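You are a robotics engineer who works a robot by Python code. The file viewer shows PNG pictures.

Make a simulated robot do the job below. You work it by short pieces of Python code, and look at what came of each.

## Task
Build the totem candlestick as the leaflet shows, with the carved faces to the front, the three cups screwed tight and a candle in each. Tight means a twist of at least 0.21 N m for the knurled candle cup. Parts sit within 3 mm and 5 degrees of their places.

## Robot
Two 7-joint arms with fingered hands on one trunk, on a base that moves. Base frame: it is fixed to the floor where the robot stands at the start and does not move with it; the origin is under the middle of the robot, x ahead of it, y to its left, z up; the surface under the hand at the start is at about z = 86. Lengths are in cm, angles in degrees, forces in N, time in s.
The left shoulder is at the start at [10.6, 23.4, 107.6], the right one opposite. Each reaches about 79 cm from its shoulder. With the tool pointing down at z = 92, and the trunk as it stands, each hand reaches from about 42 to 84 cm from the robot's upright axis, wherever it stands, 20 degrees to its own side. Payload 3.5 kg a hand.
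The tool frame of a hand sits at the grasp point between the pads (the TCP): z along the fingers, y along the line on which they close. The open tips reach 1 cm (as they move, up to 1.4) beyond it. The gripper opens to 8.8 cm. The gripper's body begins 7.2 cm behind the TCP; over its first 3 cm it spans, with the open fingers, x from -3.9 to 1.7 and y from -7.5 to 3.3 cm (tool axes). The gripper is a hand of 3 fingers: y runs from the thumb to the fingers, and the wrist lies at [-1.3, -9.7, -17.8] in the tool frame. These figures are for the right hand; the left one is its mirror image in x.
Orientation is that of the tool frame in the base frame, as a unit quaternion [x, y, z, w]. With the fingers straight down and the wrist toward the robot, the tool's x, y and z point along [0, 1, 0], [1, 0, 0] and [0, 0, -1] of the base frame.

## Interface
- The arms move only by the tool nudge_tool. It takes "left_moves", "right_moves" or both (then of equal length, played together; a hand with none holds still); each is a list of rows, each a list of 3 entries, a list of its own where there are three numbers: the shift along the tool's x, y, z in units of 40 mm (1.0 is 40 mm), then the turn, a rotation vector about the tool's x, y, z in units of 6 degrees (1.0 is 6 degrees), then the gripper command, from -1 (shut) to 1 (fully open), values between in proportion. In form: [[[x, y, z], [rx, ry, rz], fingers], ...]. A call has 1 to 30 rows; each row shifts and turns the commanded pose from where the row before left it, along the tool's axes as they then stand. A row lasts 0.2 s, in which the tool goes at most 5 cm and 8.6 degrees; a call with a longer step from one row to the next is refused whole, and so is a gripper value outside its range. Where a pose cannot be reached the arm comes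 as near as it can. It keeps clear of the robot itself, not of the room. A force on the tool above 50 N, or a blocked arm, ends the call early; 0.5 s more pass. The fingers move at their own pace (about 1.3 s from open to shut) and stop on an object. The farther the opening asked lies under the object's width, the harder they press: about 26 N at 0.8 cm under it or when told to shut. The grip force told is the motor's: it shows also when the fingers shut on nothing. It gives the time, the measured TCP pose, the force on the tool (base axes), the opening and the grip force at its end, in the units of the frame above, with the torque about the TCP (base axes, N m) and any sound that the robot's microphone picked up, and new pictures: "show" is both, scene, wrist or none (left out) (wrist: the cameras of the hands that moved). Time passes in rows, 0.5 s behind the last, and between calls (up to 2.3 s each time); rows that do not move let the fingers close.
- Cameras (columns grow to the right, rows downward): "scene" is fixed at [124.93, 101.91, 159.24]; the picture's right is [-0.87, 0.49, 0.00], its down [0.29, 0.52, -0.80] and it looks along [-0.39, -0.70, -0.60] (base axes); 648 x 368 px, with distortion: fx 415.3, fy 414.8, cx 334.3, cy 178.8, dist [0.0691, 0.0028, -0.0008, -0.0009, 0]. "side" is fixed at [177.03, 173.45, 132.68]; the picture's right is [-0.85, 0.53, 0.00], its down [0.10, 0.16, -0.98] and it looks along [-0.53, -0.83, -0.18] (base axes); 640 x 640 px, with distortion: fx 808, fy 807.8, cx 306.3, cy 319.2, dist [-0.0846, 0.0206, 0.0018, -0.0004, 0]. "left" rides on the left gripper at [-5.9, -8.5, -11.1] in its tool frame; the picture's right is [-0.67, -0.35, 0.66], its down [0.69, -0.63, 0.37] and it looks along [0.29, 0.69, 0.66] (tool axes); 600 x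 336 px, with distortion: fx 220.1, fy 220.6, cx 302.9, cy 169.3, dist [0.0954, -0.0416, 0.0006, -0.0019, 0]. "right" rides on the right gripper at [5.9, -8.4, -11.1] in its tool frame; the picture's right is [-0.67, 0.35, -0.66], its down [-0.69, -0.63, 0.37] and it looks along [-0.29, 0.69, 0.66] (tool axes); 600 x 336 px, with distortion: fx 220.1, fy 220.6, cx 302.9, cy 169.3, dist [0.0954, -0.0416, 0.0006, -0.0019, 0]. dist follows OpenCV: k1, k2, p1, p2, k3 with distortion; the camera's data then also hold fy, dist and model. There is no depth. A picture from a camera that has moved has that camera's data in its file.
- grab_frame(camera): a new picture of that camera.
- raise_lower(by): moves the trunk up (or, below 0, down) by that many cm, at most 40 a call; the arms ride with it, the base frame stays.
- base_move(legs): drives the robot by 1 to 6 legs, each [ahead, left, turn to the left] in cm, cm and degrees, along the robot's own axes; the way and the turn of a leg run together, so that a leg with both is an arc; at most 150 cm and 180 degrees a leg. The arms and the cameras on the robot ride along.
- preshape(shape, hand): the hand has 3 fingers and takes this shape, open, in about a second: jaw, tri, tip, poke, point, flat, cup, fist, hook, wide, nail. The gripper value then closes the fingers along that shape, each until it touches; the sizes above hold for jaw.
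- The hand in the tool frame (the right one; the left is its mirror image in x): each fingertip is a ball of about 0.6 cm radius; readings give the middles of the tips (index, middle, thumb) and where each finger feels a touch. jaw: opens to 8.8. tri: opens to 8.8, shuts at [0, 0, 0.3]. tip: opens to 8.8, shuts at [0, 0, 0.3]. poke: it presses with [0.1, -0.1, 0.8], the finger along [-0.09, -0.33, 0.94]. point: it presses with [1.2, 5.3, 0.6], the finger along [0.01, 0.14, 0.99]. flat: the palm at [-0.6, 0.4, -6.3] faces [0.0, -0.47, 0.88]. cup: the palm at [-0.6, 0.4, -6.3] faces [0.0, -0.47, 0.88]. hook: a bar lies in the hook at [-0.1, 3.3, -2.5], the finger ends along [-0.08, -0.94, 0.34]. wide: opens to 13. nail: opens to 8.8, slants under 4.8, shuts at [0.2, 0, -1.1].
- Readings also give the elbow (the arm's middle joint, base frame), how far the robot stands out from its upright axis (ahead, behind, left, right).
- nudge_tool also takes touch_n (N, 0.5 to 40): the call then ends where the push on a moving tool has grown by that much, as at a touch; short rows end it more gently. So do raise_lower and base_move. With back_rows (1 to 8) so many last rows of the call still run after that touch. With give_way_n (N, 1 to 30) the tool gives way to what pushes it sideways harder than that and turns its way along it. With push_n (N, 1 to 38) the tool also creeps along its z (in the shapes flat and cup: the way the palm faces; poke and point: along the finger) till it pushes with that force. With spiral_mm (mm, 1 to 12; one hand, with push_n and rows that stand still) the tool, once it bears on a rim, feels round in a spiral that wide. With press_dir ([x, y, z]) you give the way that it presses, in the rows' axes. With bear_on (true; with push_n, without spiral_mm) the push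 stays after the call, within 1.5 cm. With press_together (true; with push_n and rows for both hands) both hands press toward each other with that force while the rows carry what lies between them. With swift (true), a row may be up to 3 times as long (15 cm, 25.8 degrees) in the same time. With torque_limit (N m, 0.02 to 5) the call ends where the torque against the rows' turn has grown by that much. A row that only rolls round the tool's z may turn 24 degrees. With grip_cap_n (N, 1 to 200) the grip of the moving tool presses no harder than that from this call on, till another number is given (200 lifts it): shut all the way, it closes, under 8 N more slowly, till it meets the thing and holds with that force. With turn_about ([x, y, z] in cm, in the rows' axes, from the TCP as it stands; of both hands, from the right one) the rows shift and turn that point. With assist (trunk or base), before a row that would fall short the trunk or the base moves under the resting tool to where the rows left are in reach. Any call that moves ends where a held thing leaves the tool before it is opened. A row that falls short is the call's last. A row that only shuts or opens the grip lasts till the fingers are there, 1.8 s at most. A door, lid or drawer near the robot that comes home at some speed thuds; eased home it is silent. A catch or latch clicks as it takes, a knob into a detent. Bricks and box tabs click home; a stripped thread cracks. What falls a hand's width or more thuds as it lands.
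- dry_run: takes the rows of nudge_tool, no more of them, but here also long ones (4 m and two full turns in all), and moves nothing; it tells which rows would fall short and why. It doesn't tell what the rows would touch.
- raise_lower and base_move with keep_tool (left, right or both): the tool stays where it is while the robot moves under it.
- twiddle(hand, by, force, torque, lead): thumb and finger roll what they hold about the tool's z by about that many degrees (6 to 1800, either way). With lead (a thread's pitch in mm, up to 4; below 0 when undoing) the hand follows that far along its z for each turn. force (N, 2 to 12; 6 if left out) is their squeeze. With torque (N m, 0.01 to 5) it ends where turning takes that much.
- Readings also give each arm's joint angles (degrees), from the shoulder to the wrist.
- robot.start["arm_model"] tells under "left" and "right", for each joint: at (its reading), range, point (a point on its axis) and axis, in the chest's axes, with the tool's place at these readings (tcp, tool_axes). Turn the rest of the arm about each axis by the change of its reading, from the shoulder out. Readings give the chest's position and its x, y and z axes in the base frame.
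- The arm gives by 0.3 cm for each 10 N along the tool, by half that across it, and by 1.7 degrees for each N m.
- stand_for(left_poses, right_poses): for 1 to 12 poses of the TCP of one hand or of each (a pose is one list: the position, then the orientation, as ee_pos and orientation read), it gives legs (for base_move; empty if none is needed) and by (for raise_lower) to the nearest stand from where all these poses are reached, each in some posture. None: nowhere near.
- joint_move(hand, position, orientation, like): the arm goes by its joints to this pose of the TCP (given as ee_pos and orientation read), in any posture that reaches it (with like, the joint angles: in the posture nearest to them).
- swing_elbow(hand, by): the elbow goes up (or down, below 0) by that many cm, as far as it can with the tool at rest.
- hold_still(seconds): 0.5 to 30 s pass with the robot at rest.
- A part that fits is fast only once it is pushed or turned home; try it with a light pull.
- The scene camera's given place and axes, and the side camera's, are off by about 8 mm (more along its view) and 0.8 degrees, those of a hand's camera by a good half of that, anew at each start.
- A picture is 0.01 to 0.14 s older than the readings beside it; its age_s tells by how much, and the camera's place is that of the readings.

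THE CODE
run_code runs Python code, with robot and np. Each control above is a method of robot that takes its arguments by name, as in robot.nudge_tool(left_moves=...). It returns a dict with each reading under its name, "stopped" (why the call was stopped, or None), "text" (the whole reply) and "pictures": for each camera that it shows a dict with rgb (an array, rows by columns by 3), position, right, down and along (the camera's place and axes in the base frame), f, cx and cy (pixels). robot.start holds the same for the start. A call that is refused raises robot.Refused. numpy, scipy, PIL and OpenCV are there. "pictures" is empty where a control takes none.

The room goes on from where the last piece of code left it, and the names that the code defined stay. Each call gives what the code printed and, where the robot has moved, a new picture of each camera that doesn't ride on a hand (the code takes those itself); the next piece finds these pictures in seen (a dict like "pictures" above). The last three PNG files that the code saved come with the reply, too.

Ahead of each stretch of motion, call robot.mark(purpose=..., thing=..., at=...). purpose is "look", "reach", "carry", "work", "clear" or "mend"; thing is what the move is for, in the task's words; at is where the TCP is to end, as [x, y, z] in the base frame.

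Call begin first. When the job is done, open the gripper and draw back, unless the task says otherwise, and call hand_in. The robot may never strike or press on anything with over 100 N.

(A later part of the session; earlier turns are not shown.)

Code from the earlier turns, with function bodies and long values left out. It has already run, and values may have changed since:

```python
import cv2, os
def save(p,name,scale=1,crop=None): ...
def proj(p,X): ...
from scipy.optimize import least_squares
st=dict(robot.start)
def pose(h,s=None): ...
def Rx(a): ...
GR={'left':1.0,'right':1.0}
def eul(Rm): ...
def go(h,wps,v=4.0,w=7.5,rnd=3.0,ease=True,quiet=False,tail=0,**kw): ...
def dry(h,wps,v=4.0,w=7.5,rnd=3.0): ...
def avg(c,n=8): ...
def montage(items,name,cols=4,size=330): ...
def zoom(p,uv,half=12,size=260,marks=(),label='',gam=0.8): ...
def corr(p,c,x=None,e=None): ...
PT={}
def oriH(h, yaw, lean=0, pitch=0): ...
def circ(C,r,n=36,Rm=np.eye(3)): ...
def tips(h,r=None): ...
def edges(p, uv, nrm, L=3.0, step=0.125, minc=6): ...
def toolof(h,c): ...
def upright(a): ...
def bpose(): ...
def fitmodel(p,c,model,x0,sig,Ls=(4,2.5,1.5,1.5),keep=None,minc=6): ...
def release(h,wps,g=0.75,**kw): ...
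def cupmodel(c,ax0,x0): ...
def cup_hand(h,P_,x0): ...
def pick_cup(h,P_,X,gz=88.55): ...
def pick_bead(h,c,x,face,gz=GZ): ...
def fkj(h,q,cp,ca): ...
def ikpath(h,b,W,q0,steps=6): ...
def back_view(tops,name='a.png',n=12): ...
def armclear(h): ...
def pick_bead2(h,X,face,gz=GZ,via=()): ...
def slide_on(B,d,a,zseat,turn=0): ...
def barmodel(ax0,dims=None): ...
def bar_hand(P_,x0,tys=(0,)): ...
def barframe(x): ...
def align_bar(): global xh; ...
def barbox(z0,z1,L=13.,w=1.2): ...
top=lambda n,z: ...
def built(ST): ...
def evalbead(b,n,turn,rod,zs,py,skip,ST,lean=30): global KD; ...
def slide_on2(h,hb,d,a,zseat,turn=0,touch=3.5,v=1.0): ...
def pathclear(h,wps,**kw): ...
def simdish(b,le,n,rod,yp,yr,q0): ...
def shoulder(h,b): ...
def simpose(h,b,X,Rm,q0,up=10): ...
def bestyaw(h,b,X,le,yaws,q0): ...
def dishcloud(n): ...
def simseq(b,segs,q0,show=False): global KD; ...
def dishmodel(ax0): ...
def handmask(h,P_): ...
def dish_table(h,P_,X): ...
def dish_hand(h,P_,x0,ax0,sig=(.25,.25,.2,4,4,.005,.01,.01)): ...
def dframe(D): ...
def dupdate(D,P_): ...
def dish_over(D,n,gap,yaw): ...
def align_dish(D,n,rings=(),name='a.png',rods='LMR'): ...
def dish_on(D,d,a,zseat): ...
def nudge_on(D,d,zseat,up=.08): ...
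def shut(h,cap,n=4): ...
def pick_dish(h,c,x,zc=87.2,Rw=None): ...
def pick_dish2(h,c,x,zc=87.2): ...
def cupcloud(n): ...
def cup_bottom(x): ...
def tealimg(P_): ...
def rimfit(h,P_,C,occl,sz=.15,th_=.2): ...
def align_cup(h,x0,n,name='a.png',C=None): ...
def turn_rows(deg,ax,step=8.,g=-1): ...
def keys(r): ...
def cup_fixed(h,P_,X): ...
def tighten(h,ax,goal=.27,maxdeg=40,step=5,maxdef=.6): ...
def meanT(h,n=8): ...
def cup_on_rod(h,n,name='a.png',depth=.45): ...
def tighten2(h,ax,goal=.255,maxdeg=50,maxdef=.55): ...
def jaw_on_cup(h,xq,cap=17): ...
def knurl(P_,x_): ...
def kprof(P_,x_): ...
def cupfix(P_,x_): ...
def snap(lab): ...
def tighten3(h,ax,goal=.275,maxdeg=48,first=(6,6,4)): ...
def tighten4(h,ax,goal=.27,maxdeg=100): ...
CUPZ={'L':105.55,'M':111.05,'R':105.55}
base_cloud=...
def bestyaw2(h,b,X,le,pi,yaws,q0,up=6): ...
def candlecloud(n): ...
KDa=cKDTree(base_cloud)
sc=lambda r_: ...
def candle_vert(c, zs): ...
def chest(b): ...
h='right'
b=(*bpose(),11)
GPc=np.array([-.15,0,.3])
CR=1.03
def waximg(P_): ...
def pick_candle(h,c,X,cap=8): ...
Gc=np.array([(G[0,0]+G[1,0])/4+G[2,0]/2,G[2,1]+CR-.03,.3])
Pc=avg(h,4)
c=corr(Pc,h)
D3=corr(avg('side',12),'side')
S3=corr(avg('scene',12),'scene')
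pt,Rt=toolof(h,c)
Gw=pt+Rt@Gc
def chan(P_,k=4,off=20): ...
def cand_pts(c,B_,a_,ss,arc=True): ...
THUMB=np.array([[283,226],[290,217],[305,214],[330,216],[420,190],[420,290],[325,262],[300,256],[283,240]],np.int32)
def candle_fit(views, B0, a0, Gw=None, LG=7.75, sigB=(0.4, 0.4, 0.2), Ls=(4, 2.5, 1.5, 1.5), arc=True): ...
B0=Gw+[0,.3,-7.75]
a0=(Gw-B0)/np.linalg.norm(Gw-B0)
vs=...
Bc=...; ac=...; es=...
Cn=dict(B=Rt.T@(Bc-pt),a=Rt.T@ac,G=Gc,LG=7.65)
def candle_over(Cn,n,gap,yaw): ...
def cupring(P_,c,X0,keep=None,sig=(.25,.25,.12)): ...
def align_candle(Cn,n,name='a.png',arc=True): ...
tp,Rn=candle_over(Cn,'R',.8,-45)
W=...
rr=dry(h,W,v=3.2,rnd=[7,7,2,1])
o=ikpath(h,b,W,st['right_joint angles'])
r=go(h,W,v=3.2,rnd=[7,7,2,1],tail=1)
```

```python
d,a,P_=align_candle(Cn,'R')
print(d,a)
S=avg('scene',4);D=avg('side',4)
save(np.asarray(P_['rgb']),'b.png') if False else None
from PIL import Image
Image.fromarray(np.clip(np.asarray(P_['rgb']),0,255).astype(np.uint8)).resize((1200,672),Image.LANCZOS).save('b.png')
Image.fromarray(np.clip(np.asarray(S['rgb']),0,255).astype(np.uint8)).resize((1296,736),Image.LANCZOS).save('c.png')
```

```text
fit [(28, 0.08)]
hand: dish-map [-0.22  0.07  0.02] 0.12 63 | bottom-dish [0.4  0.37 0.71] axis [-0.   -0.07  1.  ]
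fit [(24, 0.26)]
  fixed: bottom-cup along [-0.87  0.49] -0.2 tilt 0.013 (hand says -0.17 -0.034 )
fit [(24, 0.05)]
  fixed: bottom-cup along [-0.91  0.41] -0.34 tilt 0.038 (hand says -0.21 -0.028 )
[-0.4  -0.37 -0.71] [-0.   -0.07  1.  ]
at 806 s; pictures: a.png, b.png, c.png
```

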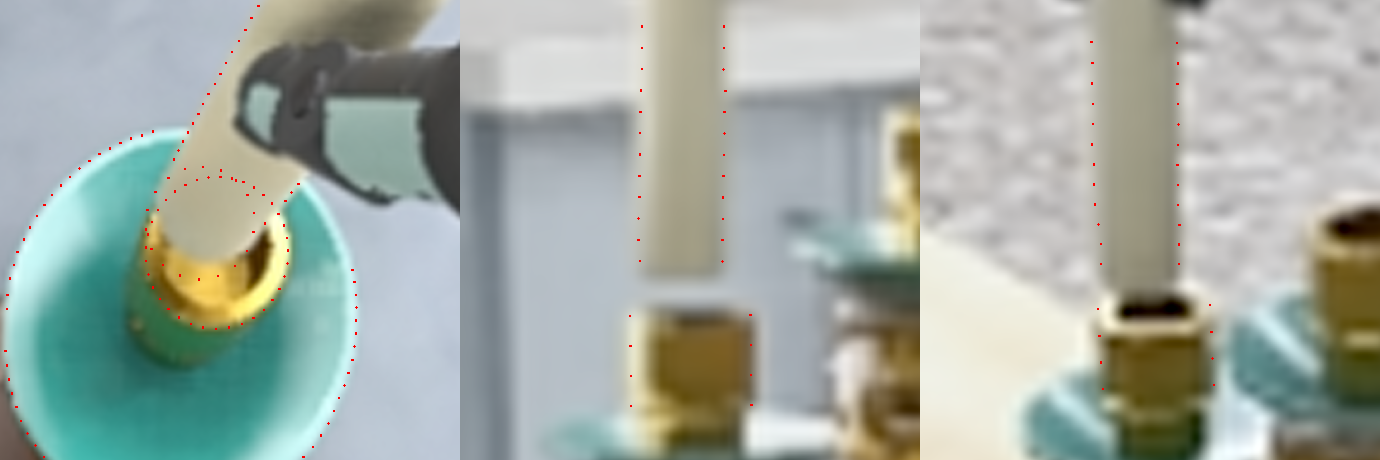

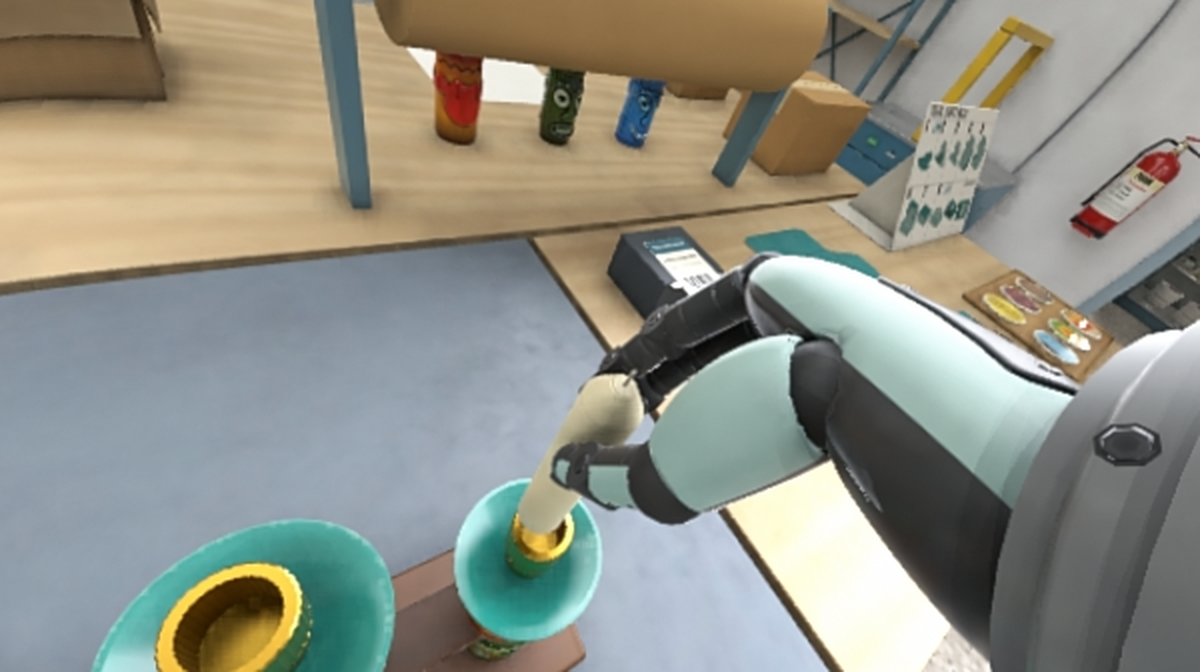

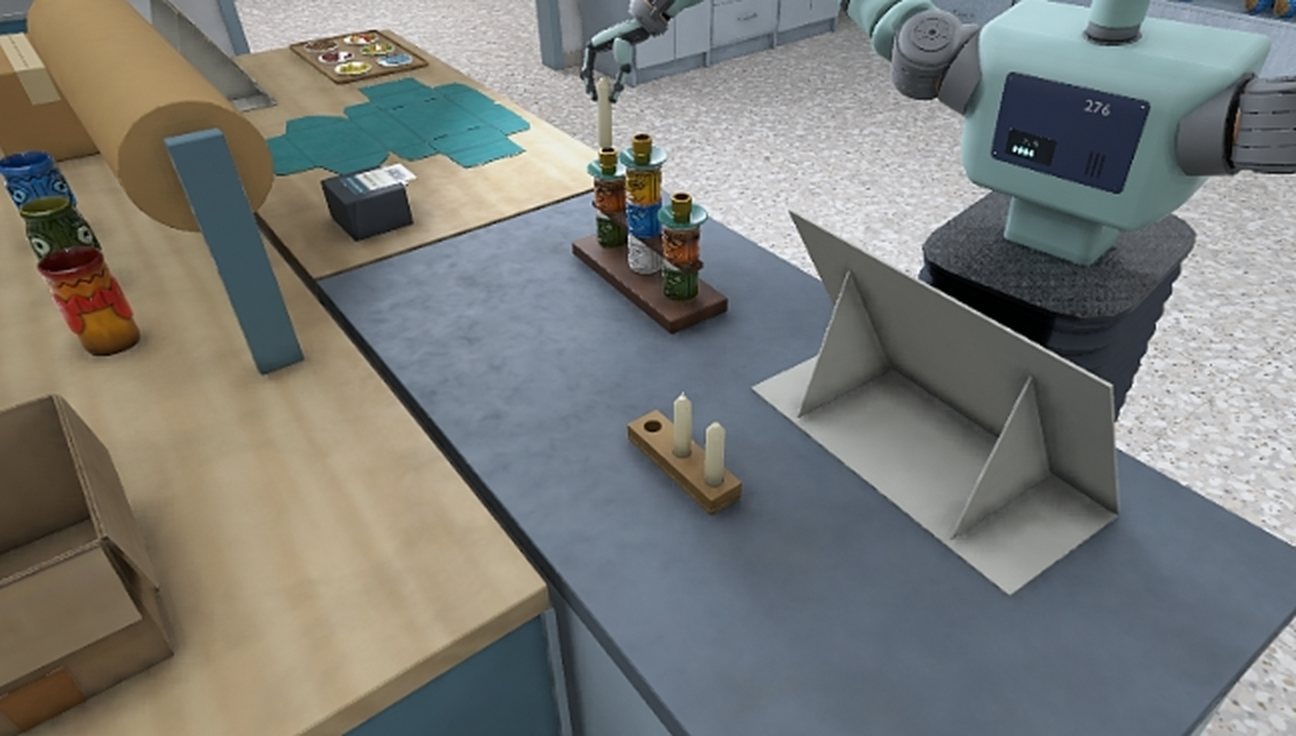

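```python
h='right';P_=avg(h,8);c=corr(P_,h);D3=corr(avg('side',20),'side');S3=corr(avg('scene',20),'scene')
X0=top('R',CUPZ['R'])
print(c['position'],X0, c['position']-X0)
montage([zoom(P_,proj(c,X0+[0,0,.5])[0],26,690,[],gam=.9),zoom(D3,proj(D3,X0+[0,0,.5])[0],12,690,[proj(D3,circ(X0,1.39,24))])],'a.png',2,690)
```

```text
[ 66.81  -6.6  126.68] [ 72.55 -13.14 105.55] [-5.74  6.54 21.13]
at 806 s; pictures: a.png
```

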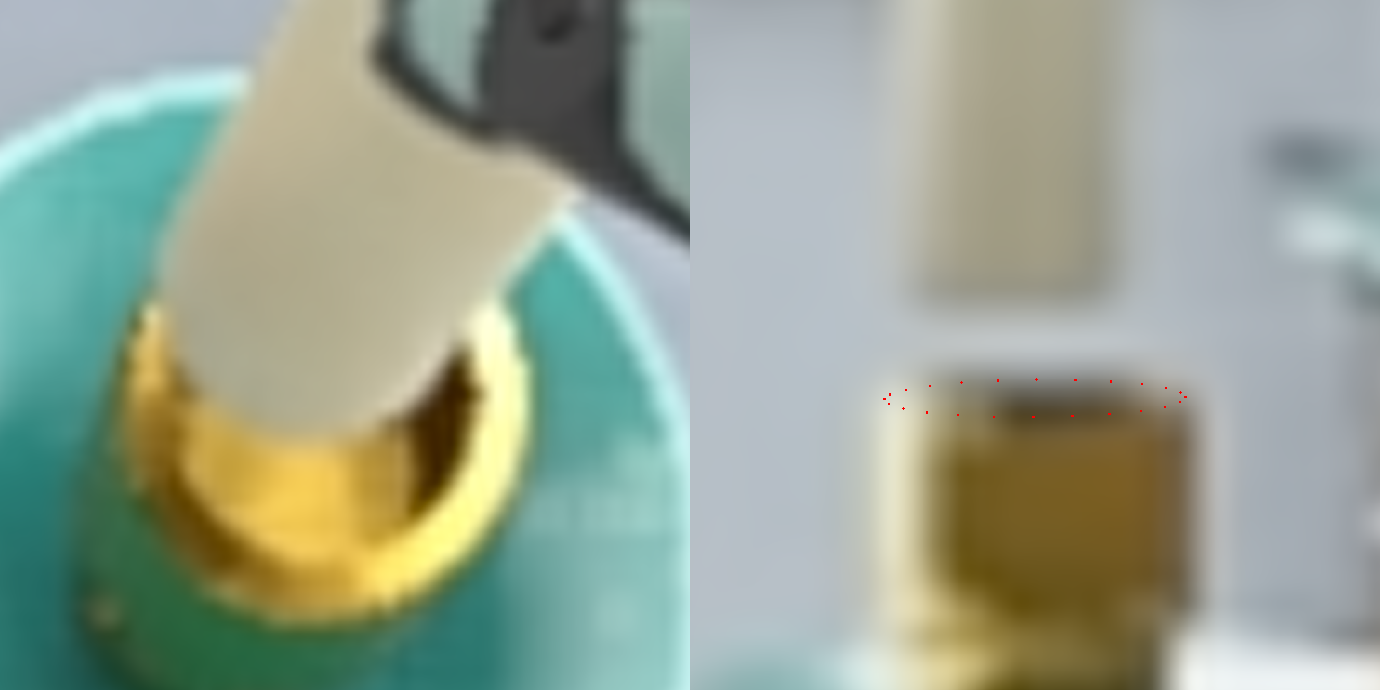

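```python
def backp(c,uv,z):
    out=[]
    for u in np.atleast_2d(uv):
        s=least_squares(lambda x:proj(c,np.array([[x[0],x[1],z]]))[0]-u,c['position'][:2]+np.array([5.,-5.]));out.append([*s.x,z])
    return np.array(out)
def cfit(P,r=None):
    f=(lambda x:np.hypot(P[:,0]-x[0],P[:,1]-x[1])-(x[2] if r is None else r))
    s=least_squares(f,[*(P[:,:2].mean(0)+[.3,-.3]),1.]);return s.x,np.abs(s.fun).max()
def snap(P_,uv,cen,L=1.5):
    n=uv-cen;n/=np.linalg.norm(n,axis=1)[:,None];off,ok=edges(P_,uv,n,L,minc=8);return (uv+off[:,None]*n)[ok]
uc=proj(c,X0+[0,0,.5])[0];un=lambda q:(np.array(q,float)+.5)/(690/52)+uc-26
arc=snap(P_,un([(172,340),(200,390),(225,412),(250,428),(280,437),(310,440),(340,436),(370,428),(400,408),(420,392),(445,362),(465,335)]),un([315,290]))
out=snap(P_,un([(122,400),(150,510),(185,560),(220,595),(265,615),(310,622),(355,620),(400,608),(445,575),(480,535),(508,490),(525,440),(528,370),(505,300)]),un([325,410]))
inn=snap(P_,un([(175,420),(195,490),(240,545),(300,567),(360,562),(415,525),(460,460),(478,400),(472,345)]),un([325,410]))
for nm,uv,z in (('outer',out,105.55),('inner',inn,105.55),('arc',arc,106.25),('arc',arc,106.45),('arc',arc,106.65)):
    P=backp(c,uv,z);print(nm,z,cfit(P),cfit(P,{'outer':1.39,'inner':1.08,'arc':1.0}[nm]))
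montage([zoom(P_,uc,26,690,[arc,out,inn],gam=.9)],'a.png',1,690)
```

```text
outer 105.55 (array([ 72.41, -13.07,   1.43]), np.float64(0.049654851406517375)) (array([ 72.37, -13.07,   1.  ]), np.float64(0.05951137141697682))
inner 105.55 (array([ 72.41, -13.09,   1.06]), np.float64(0.05717226885729887)) (array([ 72.44, -13.09,   1.  ]), np.float64(0.07948029245323274))
arc 106.25 (array([ 73.06, -13.07,   1.15]), np.float64(0.06115045929796836)) (array([ 72.89, -13.02,   1.  ]), np.float64(0.14252072089721146))
arc 106.45 (array([ 73.  , -13.  ,   1.14]), np.float64(0.06055179340156536)) (array([ 72.84, -12.96,   1.  ]), np.float64(0.13512638059718363))
arc 106.65 (array([ 72.94, -12.94,   1.13]), np.float64(0.0599531275844849)) (array([ 72.79, -12.9 ,   1.  ]), np.float64(0.12784730247047227))
at 806 s; pictures: a.png
```

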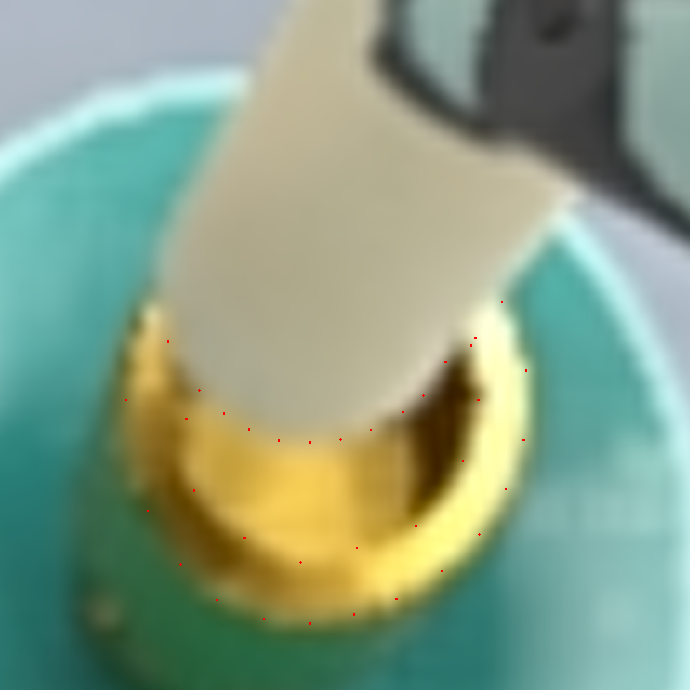

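```python
def candle_move(dB,a=None,v=1.0,**kw):
    h='right';p,Rm=pose(h);B=p+Rm@Cn['B']
    Rn=Rm if a is None else upright(np.array(a)/np.linalg.norm(a))@Rm
    pn=B+dB-Rn@Cn['B']
    return go(h,[(pn,Rn,GR[h])],v=v,w=2.0,rnd=.5,**kw)
print(GR)
robot.mark(purpose='carry',thing='candle into the right cup',at=[72.7,-13.2,111.4])
r=candle_move(np.array([-.46,-.24,-.55]),[-.038,-.026,1],v=.5,touch_n=2)
Cn['a']=pose('right')[1].T@np.array([0,0,1.])
d,a,P_=align_candle(Cn,'R')
```

```text
{'left': 0.6, 'right': -1.0}
right pos [ 72.47 -13.22 113.81] ypr [-45.12   0.52  24.52] F [-0.2, 0.9, -0.3] T [0.01, 0.0, -0.04] w 1.37 gf 8.2 elb [31.63, -20.39, 130.57] | stop: None
fit [(26, 0.05)]
hand: dish-map [-0.13  0.08  0.03] 0.13 60 | bottom-dish [-0.22  0.35  0.34] axis [ 0.05 -0.06  1.  ]
fit [(24, 0.04)]
  fixed: bottom-cup along [-0.87  0.49] 0.2 tilt 0.001 (hand says 0.36 -0.071 )
fit [(24, 0.09)]
  fixed: bottom-cup along [-0.91  0.41] 0.17 tilt -0.0 (hand says 0.34 -0.069 )
at 807 s; pictures: scene, side, a.png
```

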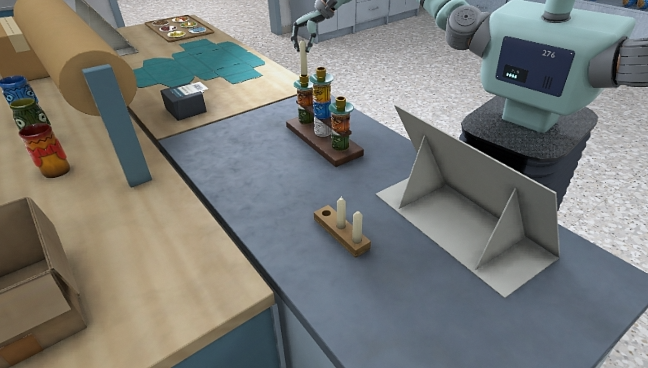

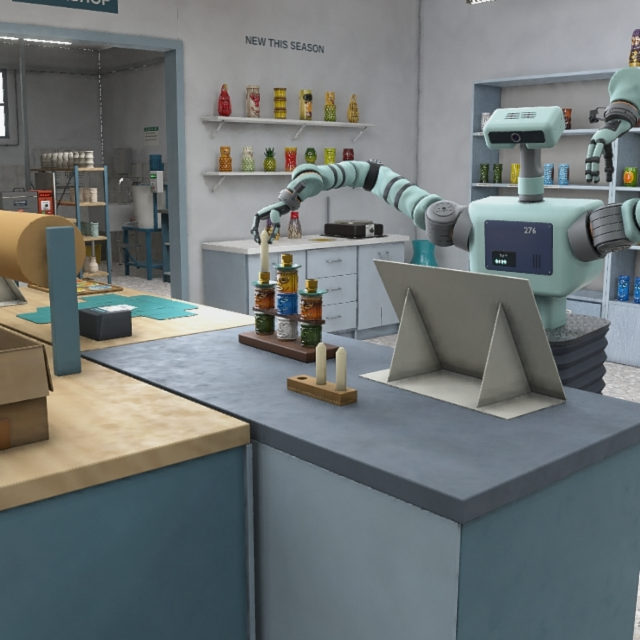

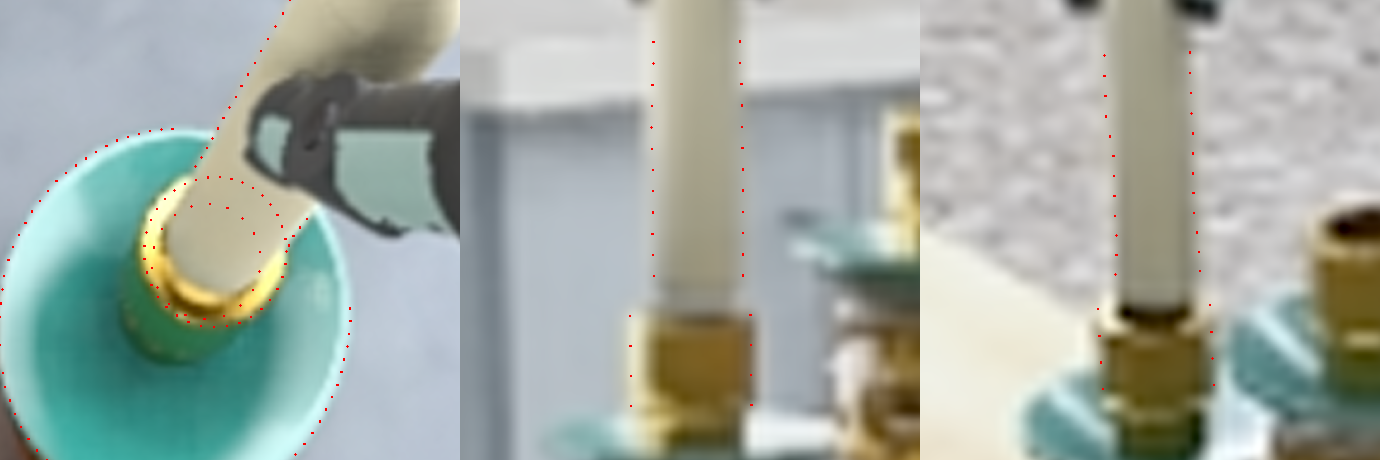

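```python
def direct(n,gap,name='a.png',r_arc=1.0):
    h='right';P_=avg(h,8);c=corr(P_,h);D3=corr(avg('side',20),'side');S3=corr(avg('scene',20),'scene');X0=top(n,CUPZ[n])
    pt,Rt=toolof(h,c);B0=pt+Rt@Cn['B']
    dv=c['position']-X0;dv[2]=0;dv/=np.linalg.norm(dv);tv=np.cross([0,0,1.],dv)
    def ring(C,r,th): return np.array([C+r*(dv*np.cos(t)+tv*np.sin(t)) for t in np.radians(th)])
    def fit(C,r,th,Ls,img,minc=8):
        C=np.array(C,float)
        for L in Ls:
            uv=proj(c,ring(C,r,th));nr=proj(c,ring(C,r+.05,th))-uv;nr/=np.linalg.norm(nr,axis=1)[:,None]
            off,ok=edges(img,uv,nr,L,minc=minc);e=uv+off[:,None]*nr
            def f(x):
                q=((proj(c,ring(np.r_[x,C[2]],r,th))-e)*nr).sum(1)[ok]/.4;return np.sign(q)*np.sqrt(np.log1p(q**2))
            s=least_squares(f,C[:2]);C[:2]=s.x
        return C,e[ok]
    Cc,e1=fit(X0+[-.13,.07,0],1.42,np.linspace(-115,115,24),(2.5,1.5,1.),P_)
    return P_,c,D3,S3,Cc,e1,fit,ring,dv,tv
P_,c,D3,S3,Cc,e1,fit,ring,dv,tv=direct('R',.35)
print(Cc,dv,tv)
Cb,e2=fit(Cc+[0,0,.35],1.0,np.linspace(-80,80,17),(2,1.5,1.),P_)
print(Cb-Cc,(Cb-Cc)@dv,(Cb-Cc)@tv)
X0=top('R',CUPZ['R'])
montage([zoom(P_,proj(c,Cc+[0,0,.5])[0],22,460,[e1,e2],gam=.9),zoom(D3,proj(D3,X0+[0,0,.3])[0],10,460,[proj(D3,circ(X0,1.39,24))]),zoom(S3,proj(S3,X0+[0,0,.3])[0],9,460,[proj(S3,circ(X0,1.39,24))])],'a.png',3,460)
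```

```text
[ 72.55 -13.08 105.55] [-0.62  0.79  0.  ] [-0.79 -0.62  0.  ]
[-0.01  0.08  0.35] 0.06796881941368352 -0.03876790704348181
at 807 s; pictures: a.png
```

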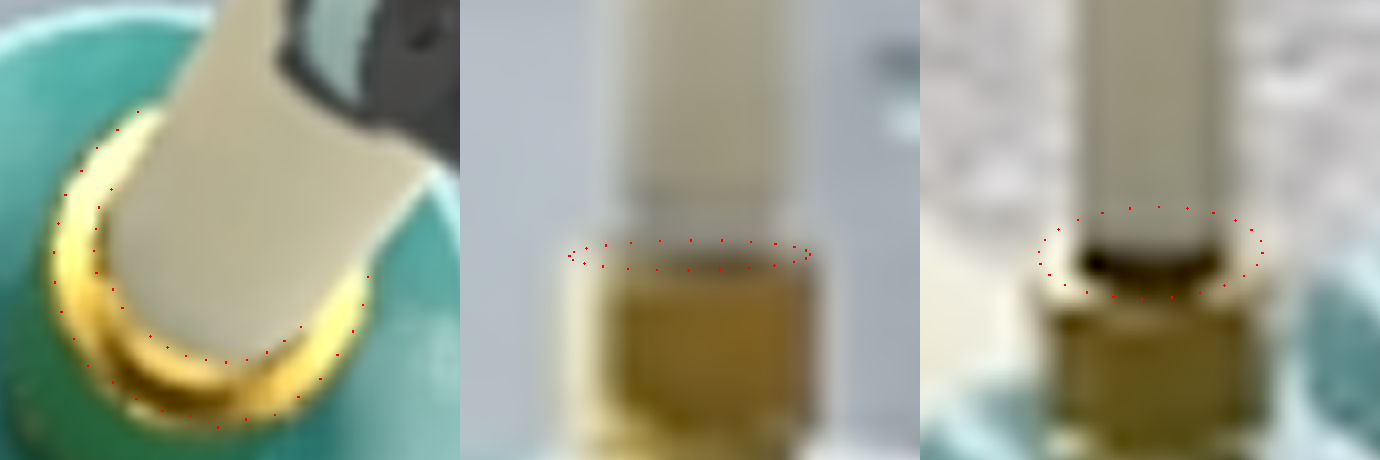

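```python
p,Rm=pose('right');z0=p[2]
robot.mark(purpose='carry',thing='candle into the right cup',at=[72.55,-13.25,111.4])
r=go('right',[(p+[.07,-.04,-.15],Rm,-1),(p+[.07,-.04,-2.6],Rm,-1)],v=.25,rnd=.05,touch_n=2.5)
print('sank',z0-pose('right')[0][2]);tips('right',r)
P_=avg('right',4);c=corr(P_,'right');D3=corr(avg('side',12),'side');S3=corr(avg('scene',12),'scene')
montage([zoom(P_,proj(c,X0+[0,0,1.5])[0],45,460,[],gam=.9),zoom(D3,proj(D3,X0+[0,0,3])[0],26,460,[]),zoom(S3,proj(S3,X0+[0,0,3])[0],22,460,[])],'a.png',3,460)
```

```text
right pos [ 72.62 -13.24 111.31] ypr [-45.12   0.52  24.52] F [-0.3, -0.6, 1.5] T [-0.02, -0.03, 0.0] w 1.3 gf 7.5 elb [32.11, -20.46, 130.58] | stop: None
sank 2.5
tips tool [[0.4, 1.13, 0.3], [-0.93, 1.16, 0.29], [0.04, -1.61, 0.27]] base [[73.76, -13.7, 111.21], [72.93, -14.58, 110.67], [71.59, -12.0, 111.07]]
touch tool [[0.36, 0.79, 0.32], [-0.85, 0.71, 0.46], [-0.14, -1.23, 0.24]] base [[73.5, -13.48, 111.18], [72.71, -14.16, 110.55], [71.73, -12.39, 111.02]]
at 809 s; pictures: scene, side, a.png
```

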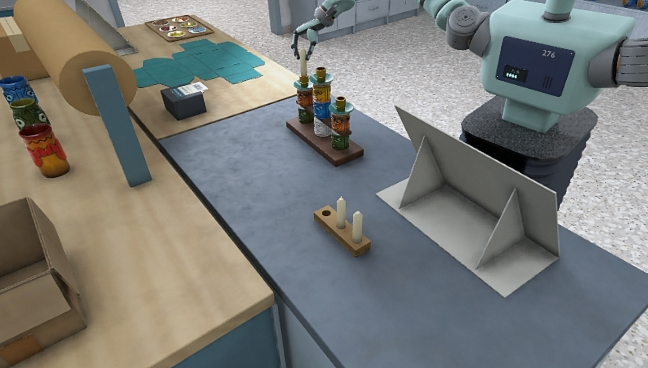

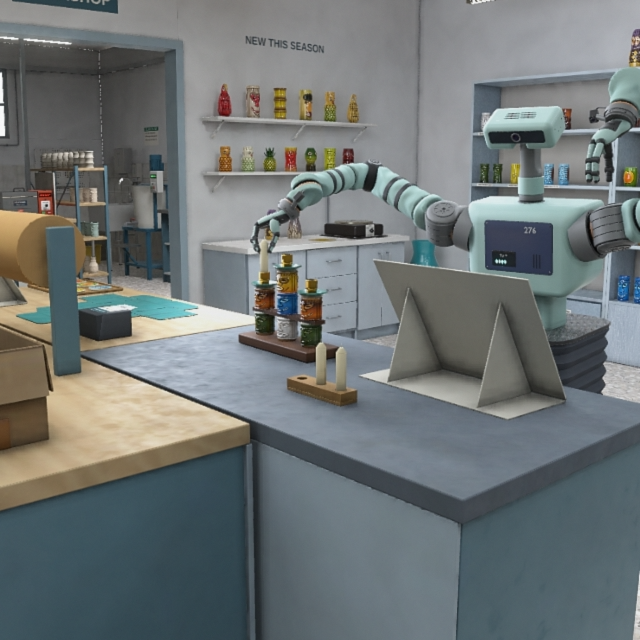

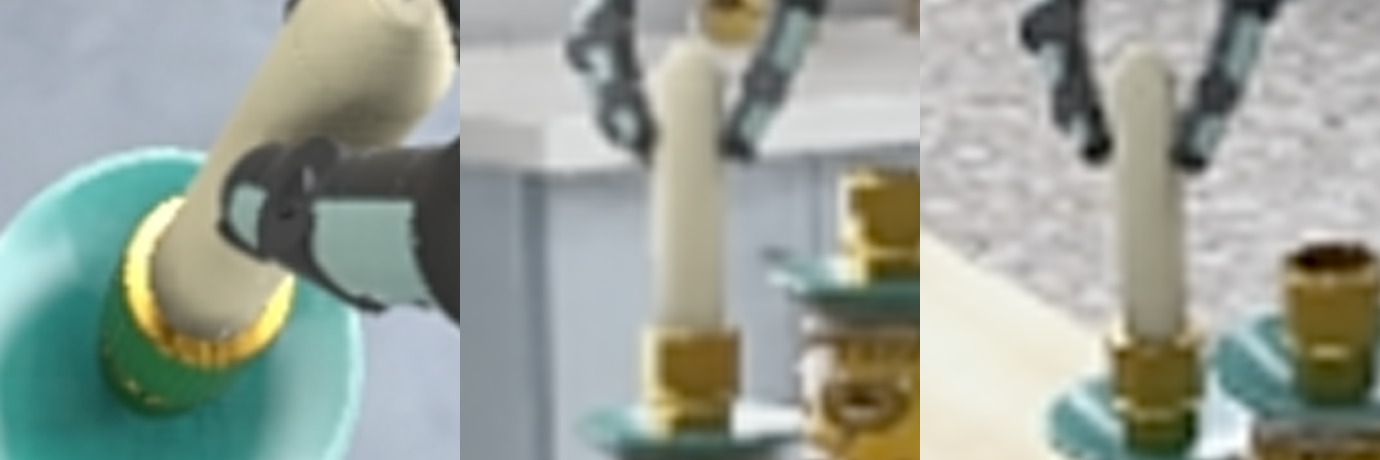

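```python
p,Rm=pose('right');z1=p[2]
robot.mark(purpose='work',thing='press the candle home in the right cup',at=[72.6,-13.25,111.0])
r=go('right',[(p+[0,0,-.5],Rm,-1)],v=.1,rnd=.05,touch_n=3.5)
print('sank',z1-pose('right')[0][2]);tips('right',r);print(r['text'][:900])
P2=avg('right',4);c2=corr(P2,'right');D4=corr(avg('side',12),'side');S4=corr(avg('scene',12),'scene')
montage([zoom(D3,proj(D3,X0+[0,0,5])[0],26,460,[]),zoom(D4,proj(D3,X0+[0,0,5])[0],26,460,[]),zoom(P2,proj(c,X0+[0,0,1.5])[0],45,460,[],gam=.9)],'a.png',3,460)
```

```text
right pos [ 72.63 -13.2  111.31] ypr [-45.12   0.52  24.52] F [0.1, 1.1, 2.1] T [0.0, 0.02, 0.01] w 1.31 gf 7.7 elb [32.26, -20.67, 130.5] | stop: stopped in row 3 (right hand): the force on the tool changed by as much as was asked; the commanded pose now lies on the row's line, as far along as the tool got
sank 0.0
tips tool [[0.4, 1.13, 0.3], [-0.93, 1.16, 0.29], [0.04, -1.61, 0.27]] base [[73.77, -13.66, 111.21], [72.94, -14.54, 110.67], [71.6, -11.96, 111.07]]
touch tool [[0.32, 0.8, 0.3], [-0.79, 0.74, 0.45], [-0.09, -1.23, 0.18]] base [[73.49, -13.47, 111.18], [72.78, -14.1, 110.58], [71.76, -12.33, 111.1]]
clock: 810.4
left_ee_pos: [43.5, 69.69, 131.15]
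left_orientation: [0.611, 0.792, 0.0, 0.001]
left_wrist_force: [0.4, -1.0, 0.6]
left_wrist_torque: [0.0, 0.0, -0.02]
left_gripper_width: 7.15
left_gripper_force: 0.0
left_shape: jaw
left_fingertips: [[-0.49, 4.12, 0.47], [0.87, 4.14, 0.42], [0.03, -4.18, 0.29]]
left_joint angles: [106.3, 95.8, -47.8, 107.0, 143.2, -121.9, 81.2]
left_elbow: [13.97, 79.51, 131.05]
right_ee_pos: [72.63, -13.2, 111.31]
right_orientation: [0.903, 0.374, 0.198, -0.077]
right_wrist_force: [0.1, 1.1, 2.1]
right_wrist_torque: [0.0, 0.02, 0.01]
right_gripper_width: 1.31
right_gripper_force: 7.7
right_shape: jaw
right_fingertips: [[0.4, 1.13, 0.3], [-0.93, 1.16, 0.29], [0.04, -1.61, 0.27]]
right_touch: [[0.32, 0.8, 0.3], [-0.79, 0.74, 0.45], [-0.09, -1.23, 0.18]]
right_joint angles: [62.1, 122.3, -62.0, 109.1, -116.4, 57.3, -104.5]
right_elbow: [32.26, -20.67, 130.5]
at 810 s; pictures: scene, side, a.png
```

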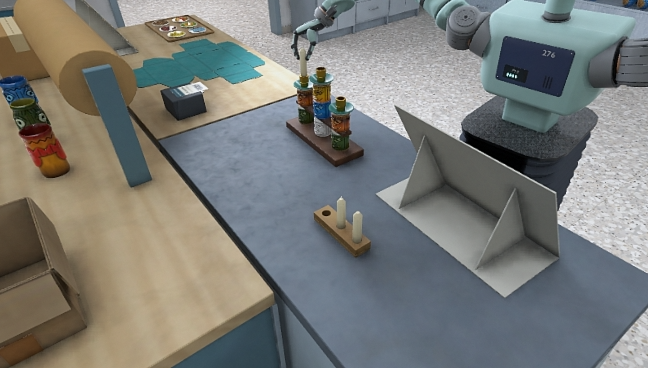

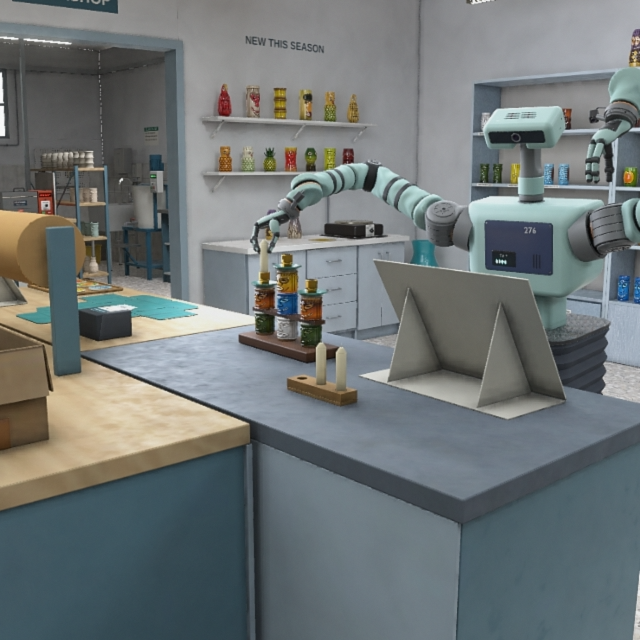

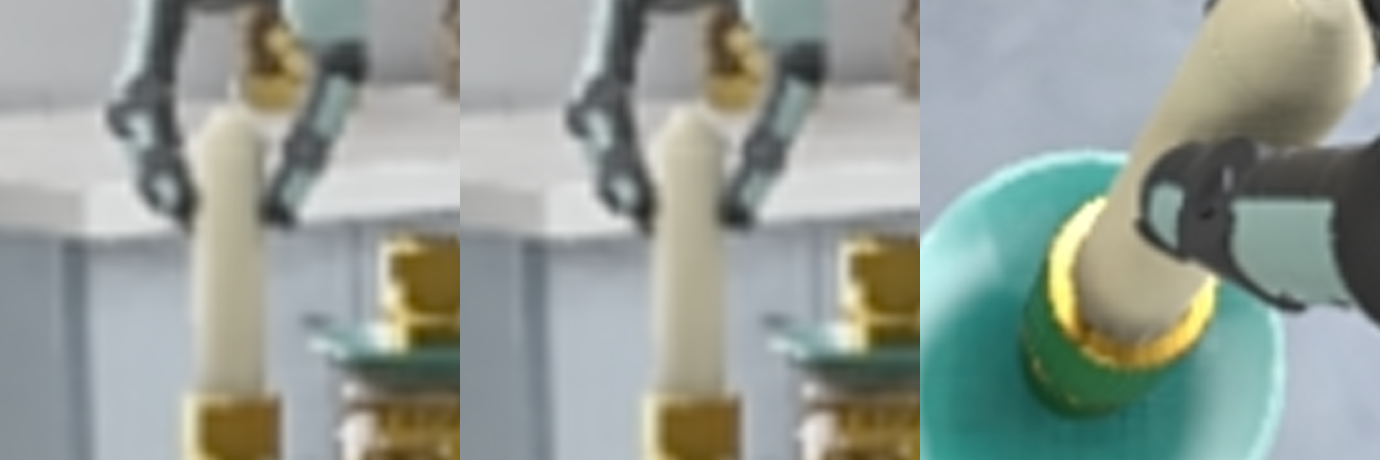

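```python
h='right';b=(*bpose(),11);print(b,PT['c2'],PT['c3'],PT['c1'])
def kd(cups,racks):
    C=[base_cloud]
    for n in cups: C+=[circ(top(n,z),1.0,6) for z in np.arange(CUPZ[n],CUPZ[n]+8.1,1.)]+[top(n,CUPZ[n]+9.3)[None]]
    for n in racks: C+=[circ([*PT[n][:2],z],1.0,6) for z in np.arange(89,96.6,1.5)]+[np.array([[*PT[n][:2],98.]])]
    return type(KDa)(np.concatenate(C))
KD=kd('R',['c3'])
p,Rm=pose(h);q0=st['right_joint angles']
X2=np.array([87.36,37.26,94.3])
for yaw in (-5,0,4,8,12,16):
    R2=oriH(h,yaw,30);T2=X2-R2@GPc
    W=[(p+[0,0,6.5],Rm),(np.array([79,-5,120.]),oriH(h,-32,26)),(np.array([86,20,117.]),oriH(h,yaw-12,29)),(T2+[0,0,13],R2),(T2+[0,0,5.5],R2),(T2,R2)]
    o=ikpath(h,b,W,q0);print(yaw,[(a[0],a[1]) for a in o],o[-1][2],o[-1][3])
```

```text
(np.float64(13.69), np.float64(27.45), np.float64(16.7), 11) [87.36 37.26 97.21] [86.45 43.17 97.33] [88.48 31.27 97.47]
-5 [(np.float64(0.0), np.float64(17.9)), (np.float64(0.0), np.float64(17.4)), (np.float64(0.0), np.float64(12.6)), (np.float64(0.0), np.float64(6.6)), (np.float64(0.0), np.float64(2.7)), (np.float64(0.0), np.float64(2.7))] [ 57.   7. 111.] [  76.   35.  -61.   57. -142.   54. -117.]
0 [(np.float64(0.0), np.float64(17.9)), (np.float64(0.0), np.float64(17.4)), (np.float64(0.0), np.float64(12.3)), (np.float64(0.0), np.float64(7.2)), (np.float64(0.0), np.float64(3.6)), (np.float64(0.0), np.float64(3.6))] [ 57.   8. 110.] [  74.   33.  -54.   55. -140.   54. -129.]
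4 [(np.float64(0.0), np.float64(17.9)), (np.float64(0.0), np.float64(17.4)), (np.float64(0.0), np.float64(12.2)), (np.float64(0.0), np.float64(7.6)), (np.float64(0.0), np.float64(4.3)), (np.float64(0.0), np.float64(4.3))] [ 57.   8. 110.] [  73.   33.  -52.   53. -135.   53. -137.]
8 [(np.float64(0.0), np.float64(17.9)), (np.float64(0.0), np.float64(17.4)), (np.float64(0.0), np.float64(11.9)), (np.float64(0.0), np.float64(8.1)), (np.float64(0.0), np.float64(5.0)), (np.float64(0.0), np.float64(4.5))] [ 57.   8. 110.] [  74.   32.  -51.   50. -129.   52. -146.]
12 [(np.float64(0.0), np.float64(17.9)), (np.float64(0.0), np.float64(17.4)), (np.float64(0.0), np.float64(11.8)), (np.float64(0.0), np.float64(8.5)), (np.float64(0.0), np.float64(5.6)), (np.float64(0.0), np.float64(4.6))] [ 57.   8. 111.] [  76.   32.  -55.   46. -118.   49. -154.]
16 [(np.float64(0.0), np.float64(17.9)), (np.float64(0.0), np.float64(17.4)), (np.float64(0.0), np.float64(11.6)), (np.float64(0.0), np.float64(9.0)), (np.float64(0.0), np.float64(6.2)), (np.float64(0.0), np.float64(4.8))] [ 57.   9. 112.] [  78.   32.  -58.   42. -108.   48. -164.]
at 810 s; pictures: none, as the robot has not moved
```

```python
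yaw=6;R2=oriH(h,yaw,30);T2=X2-R2@GPc
wps=[(p+[0,0,6.8],Rm,.2),(np.array([79,-5,120.5]),oriH(h,-32,26),.2),(np.array([86,20,118.]),oriH(h,yaw-12,29),.2),(T2+[0,0,14],R2,.2),(T2+[0,0,5.5],R2,.2)]
g_=GR[h];GR[h]=.2;pathclear(h,wps,v=3.5,rnd=2);rr=dry(h,wps,v=3.5,rnd=2);GR[h]=g_
```

```text
hand clearance [(3.3, 6), (5.3, 6), (6.7, 6), (8.0, 3), (9.6, 3), (11.3, 3), (13.0, 3), (13.8, 5), (14.2, 2), (15.0, 2), (16.3, 2), (18.0, 2), (19.6, 1), (17.8, 5), (16.2, 5), (14.8, 1), (13.2, 1), (12.0, 1), (10.7, 0), (8.6, 0), (7.0, 0), (6.6, 0)]
22 every row is in reach
right fingertips at the last pose, as now bent (base frame): [[88.4, 37.7, 100.0], [88.5, 36.6, 99.3], [85.8, 37.1, 99.8]]
at 810 s; pictures: scene, side
```

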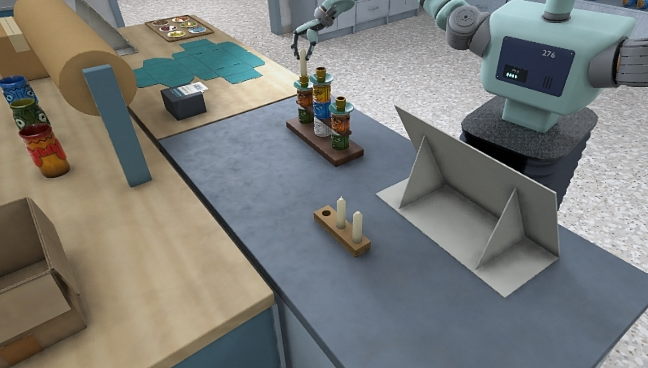

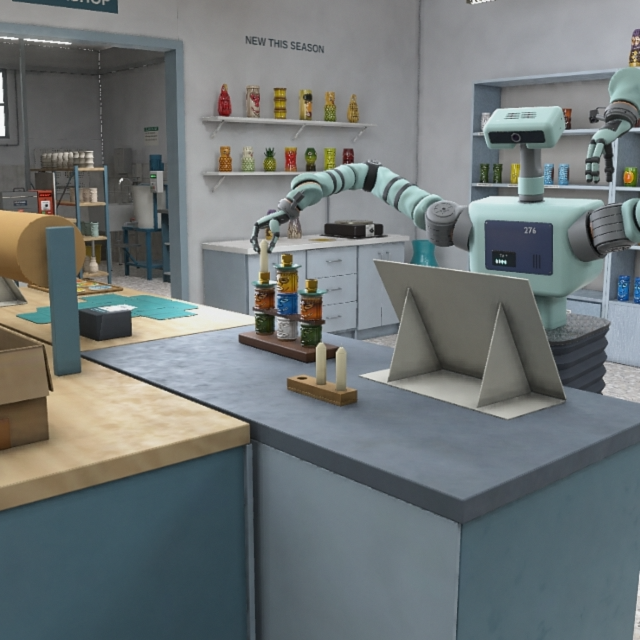

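```python
robot.mark(purpose='clear',thing='candle in the right cup',at=list(map(float,wps[0][0])))
r=release(h,wps[:1],g=.2,v=3.0)
assert not r['stopped']
robot.mark(purpose='reach',thing='second candle',at=list(map(float,T2)))
r=go(h,wps[1:],v=3.6,rnd=3);armclear(h)
P_=avg(h,5);c=corr(P_,h);D3=corr(avg('side',12),'side');S3=corr(avg('scene',12),'scene')
pts=np.array([[X2[0],X2[1],z] for z in range(88,99)])
XR=top('R',CUPZ['R'])
montage([zoom(P_,proj(c,X2)[0],55,460,[proj(c,pts)],gam=1),zoom(D3,proj(D3,XR+[0,0,3])[0],30,460,[proj(D3,np.array([XR+[0,0,z] for z in range(10)]))]),zoom(S3,proj(S3,XR+[0,0,3])[0],24,460,[proj(S3,np.array([XR+[0,0,z] for z in range(10)]))])],'a.png',3,460)
```

```text
right pos [ 72.84 -13.16 117.98] ypr [-45.12   0.52  24.52] F [-0.1, 0.0, -0.9] T [-0.02, -0.03, 0.03] w 5.31 gf 0.1 elb [32.0, -20.21, 130.88] | stop: None
right pos [ 87.2   37.19 100.28] ypr [ 5.9  -0.11 29.69] F [0.4, 0.0, -0.1] T [-0.03, -0.01, -0.05] w 5.34 gf 0.1 elb [57.05, 6.81, 113.25] | stop: None
arm clearance 4.6 at [ 72.91  21.23 114.7 ] to [ 67.7   28.57 112.41]
at 818 s; pictures: scene, side, a.png
```

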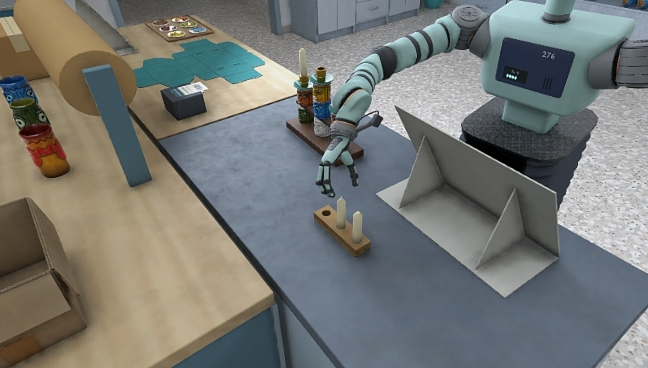

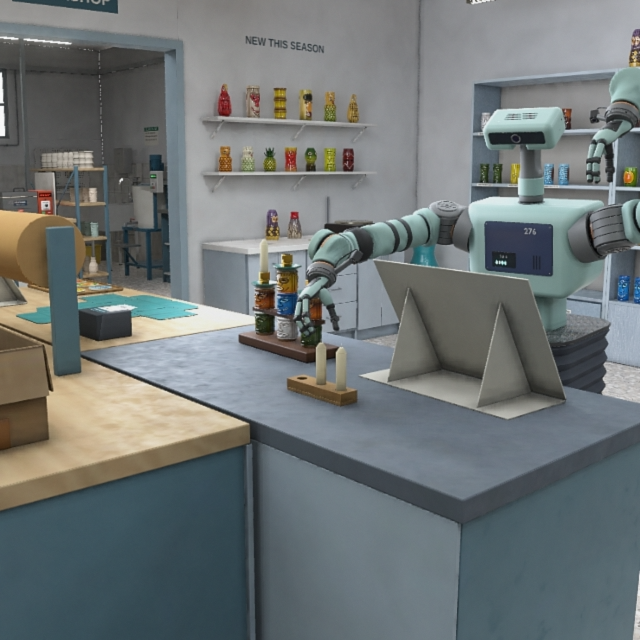

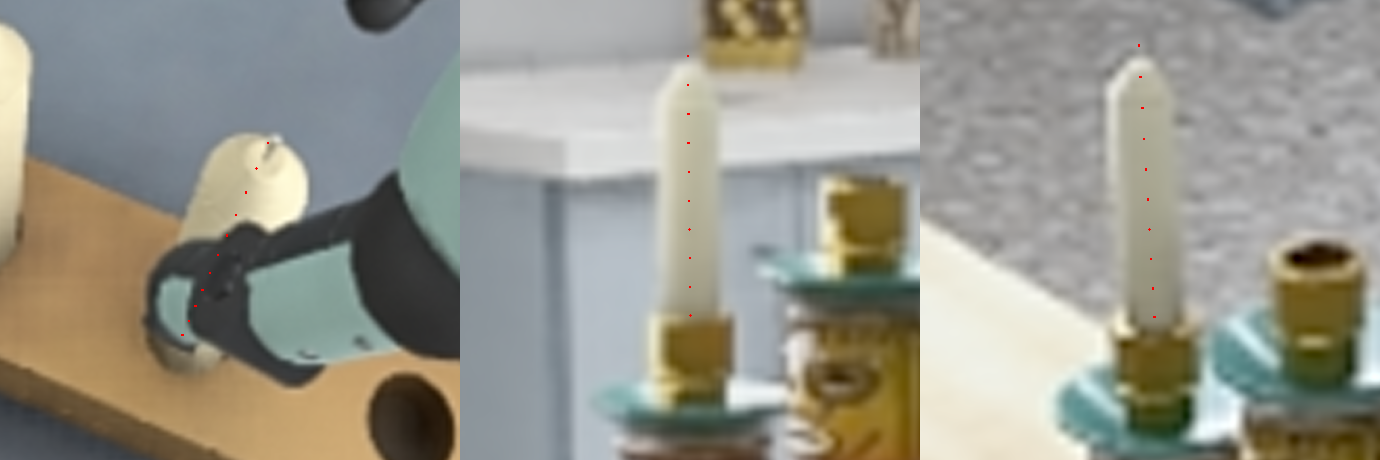

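```python
uc=proj(c,X2)[0];un=lambda q:(np.array(q,float)+.5)/(460/110)+uc-55
print(backp(c,un([276,138]),98.0),backp(c,un([267,166]),97.2))
THp=THUMB
keep=lambda P,uv:np.array([cv2.pointPolygonTest(THp,(float(a),float(b_)),True)<-2.5 for a,b_ in uv])
x,e,q=fitmodel(chan(P_),c,candle_vert(c,np.linspace(93.6,96.0,10)),[87.36,37.26,0,0,CR],[.3,.3,.01,.01,.02],keep=lambda P,uv:uv[:,1]<un([0,205])[1],minc=10)
print(x,len(e),q)
montage([zoom(P_,proj(c,X2+[0,0,2])[0],30,600,[e,proj(c,np.array([[x[0],x[1],z] for z in (94,95,96,97,98)]))],gam=1)],'a.png',1,600)
```

```text
[[87.53 37.18 98.  ]] [[87.41 37.11 97.2 ]]
[87.38 37.19  0.   -0.    1.03] 5 0.014365856107863006
at 818 s; pictures: a.png
```

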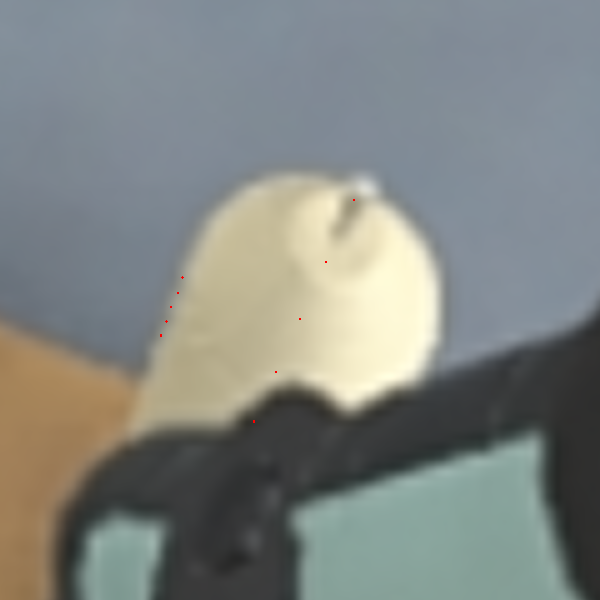

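```python
X2=np.array([87.42,37.17,94.3])
r,Pb=pick_candle(h,c,X2)
print(r['right_touch'])
```

```text
[ 0.26 -0.08 -5.57]
right pos [87.53 37.11 94.55] ypr [ 5.9  -0.11 29.69] F [-0.4, 0.3, -1.1] T [-0.02, -0.01, 0.02] w 4.47 gf 0.1 elb [56.19, 8.16, 110.5] | stop: None
arm clearance 4.6 at [ 72.99  21.47 109.6 ] to [ 67.7   28.57 112.41]
right pos [87.54 37.   94.51] ypr [ 5.86 -0.29 29.72] F [0.8, 0.6, 0.4] T [0.0, 0.0, -0.01] w 1.25 gf 8.3 elb [56.19, 8.16, 110.5] | stop: None
tips tool [[0.56, 1.3, 0.43], [-0.84, 1.22, 0.25], [0.05, -1.66, 0.33]] base [[88.76, 37.83, 94.41], [88.81, 36.52, 93.87], [85.87, 37.04, 94.26]]
touch tool [[0.41, 0.91, 0.25], [-0.77, 0.88, 0.56], [0.03, -1.17, 0.35]] base [[88.4, 37.57, 94.49], [88.45, 36.7, 93.64], [86.35, 37.08, 94.23]]
[[0.41, 0.91, 0.25], [-0.77, 0.88, 0.56], [0.03, -1.17, 0.35]]
at 822 s; pictures: scene, side, a.png
```

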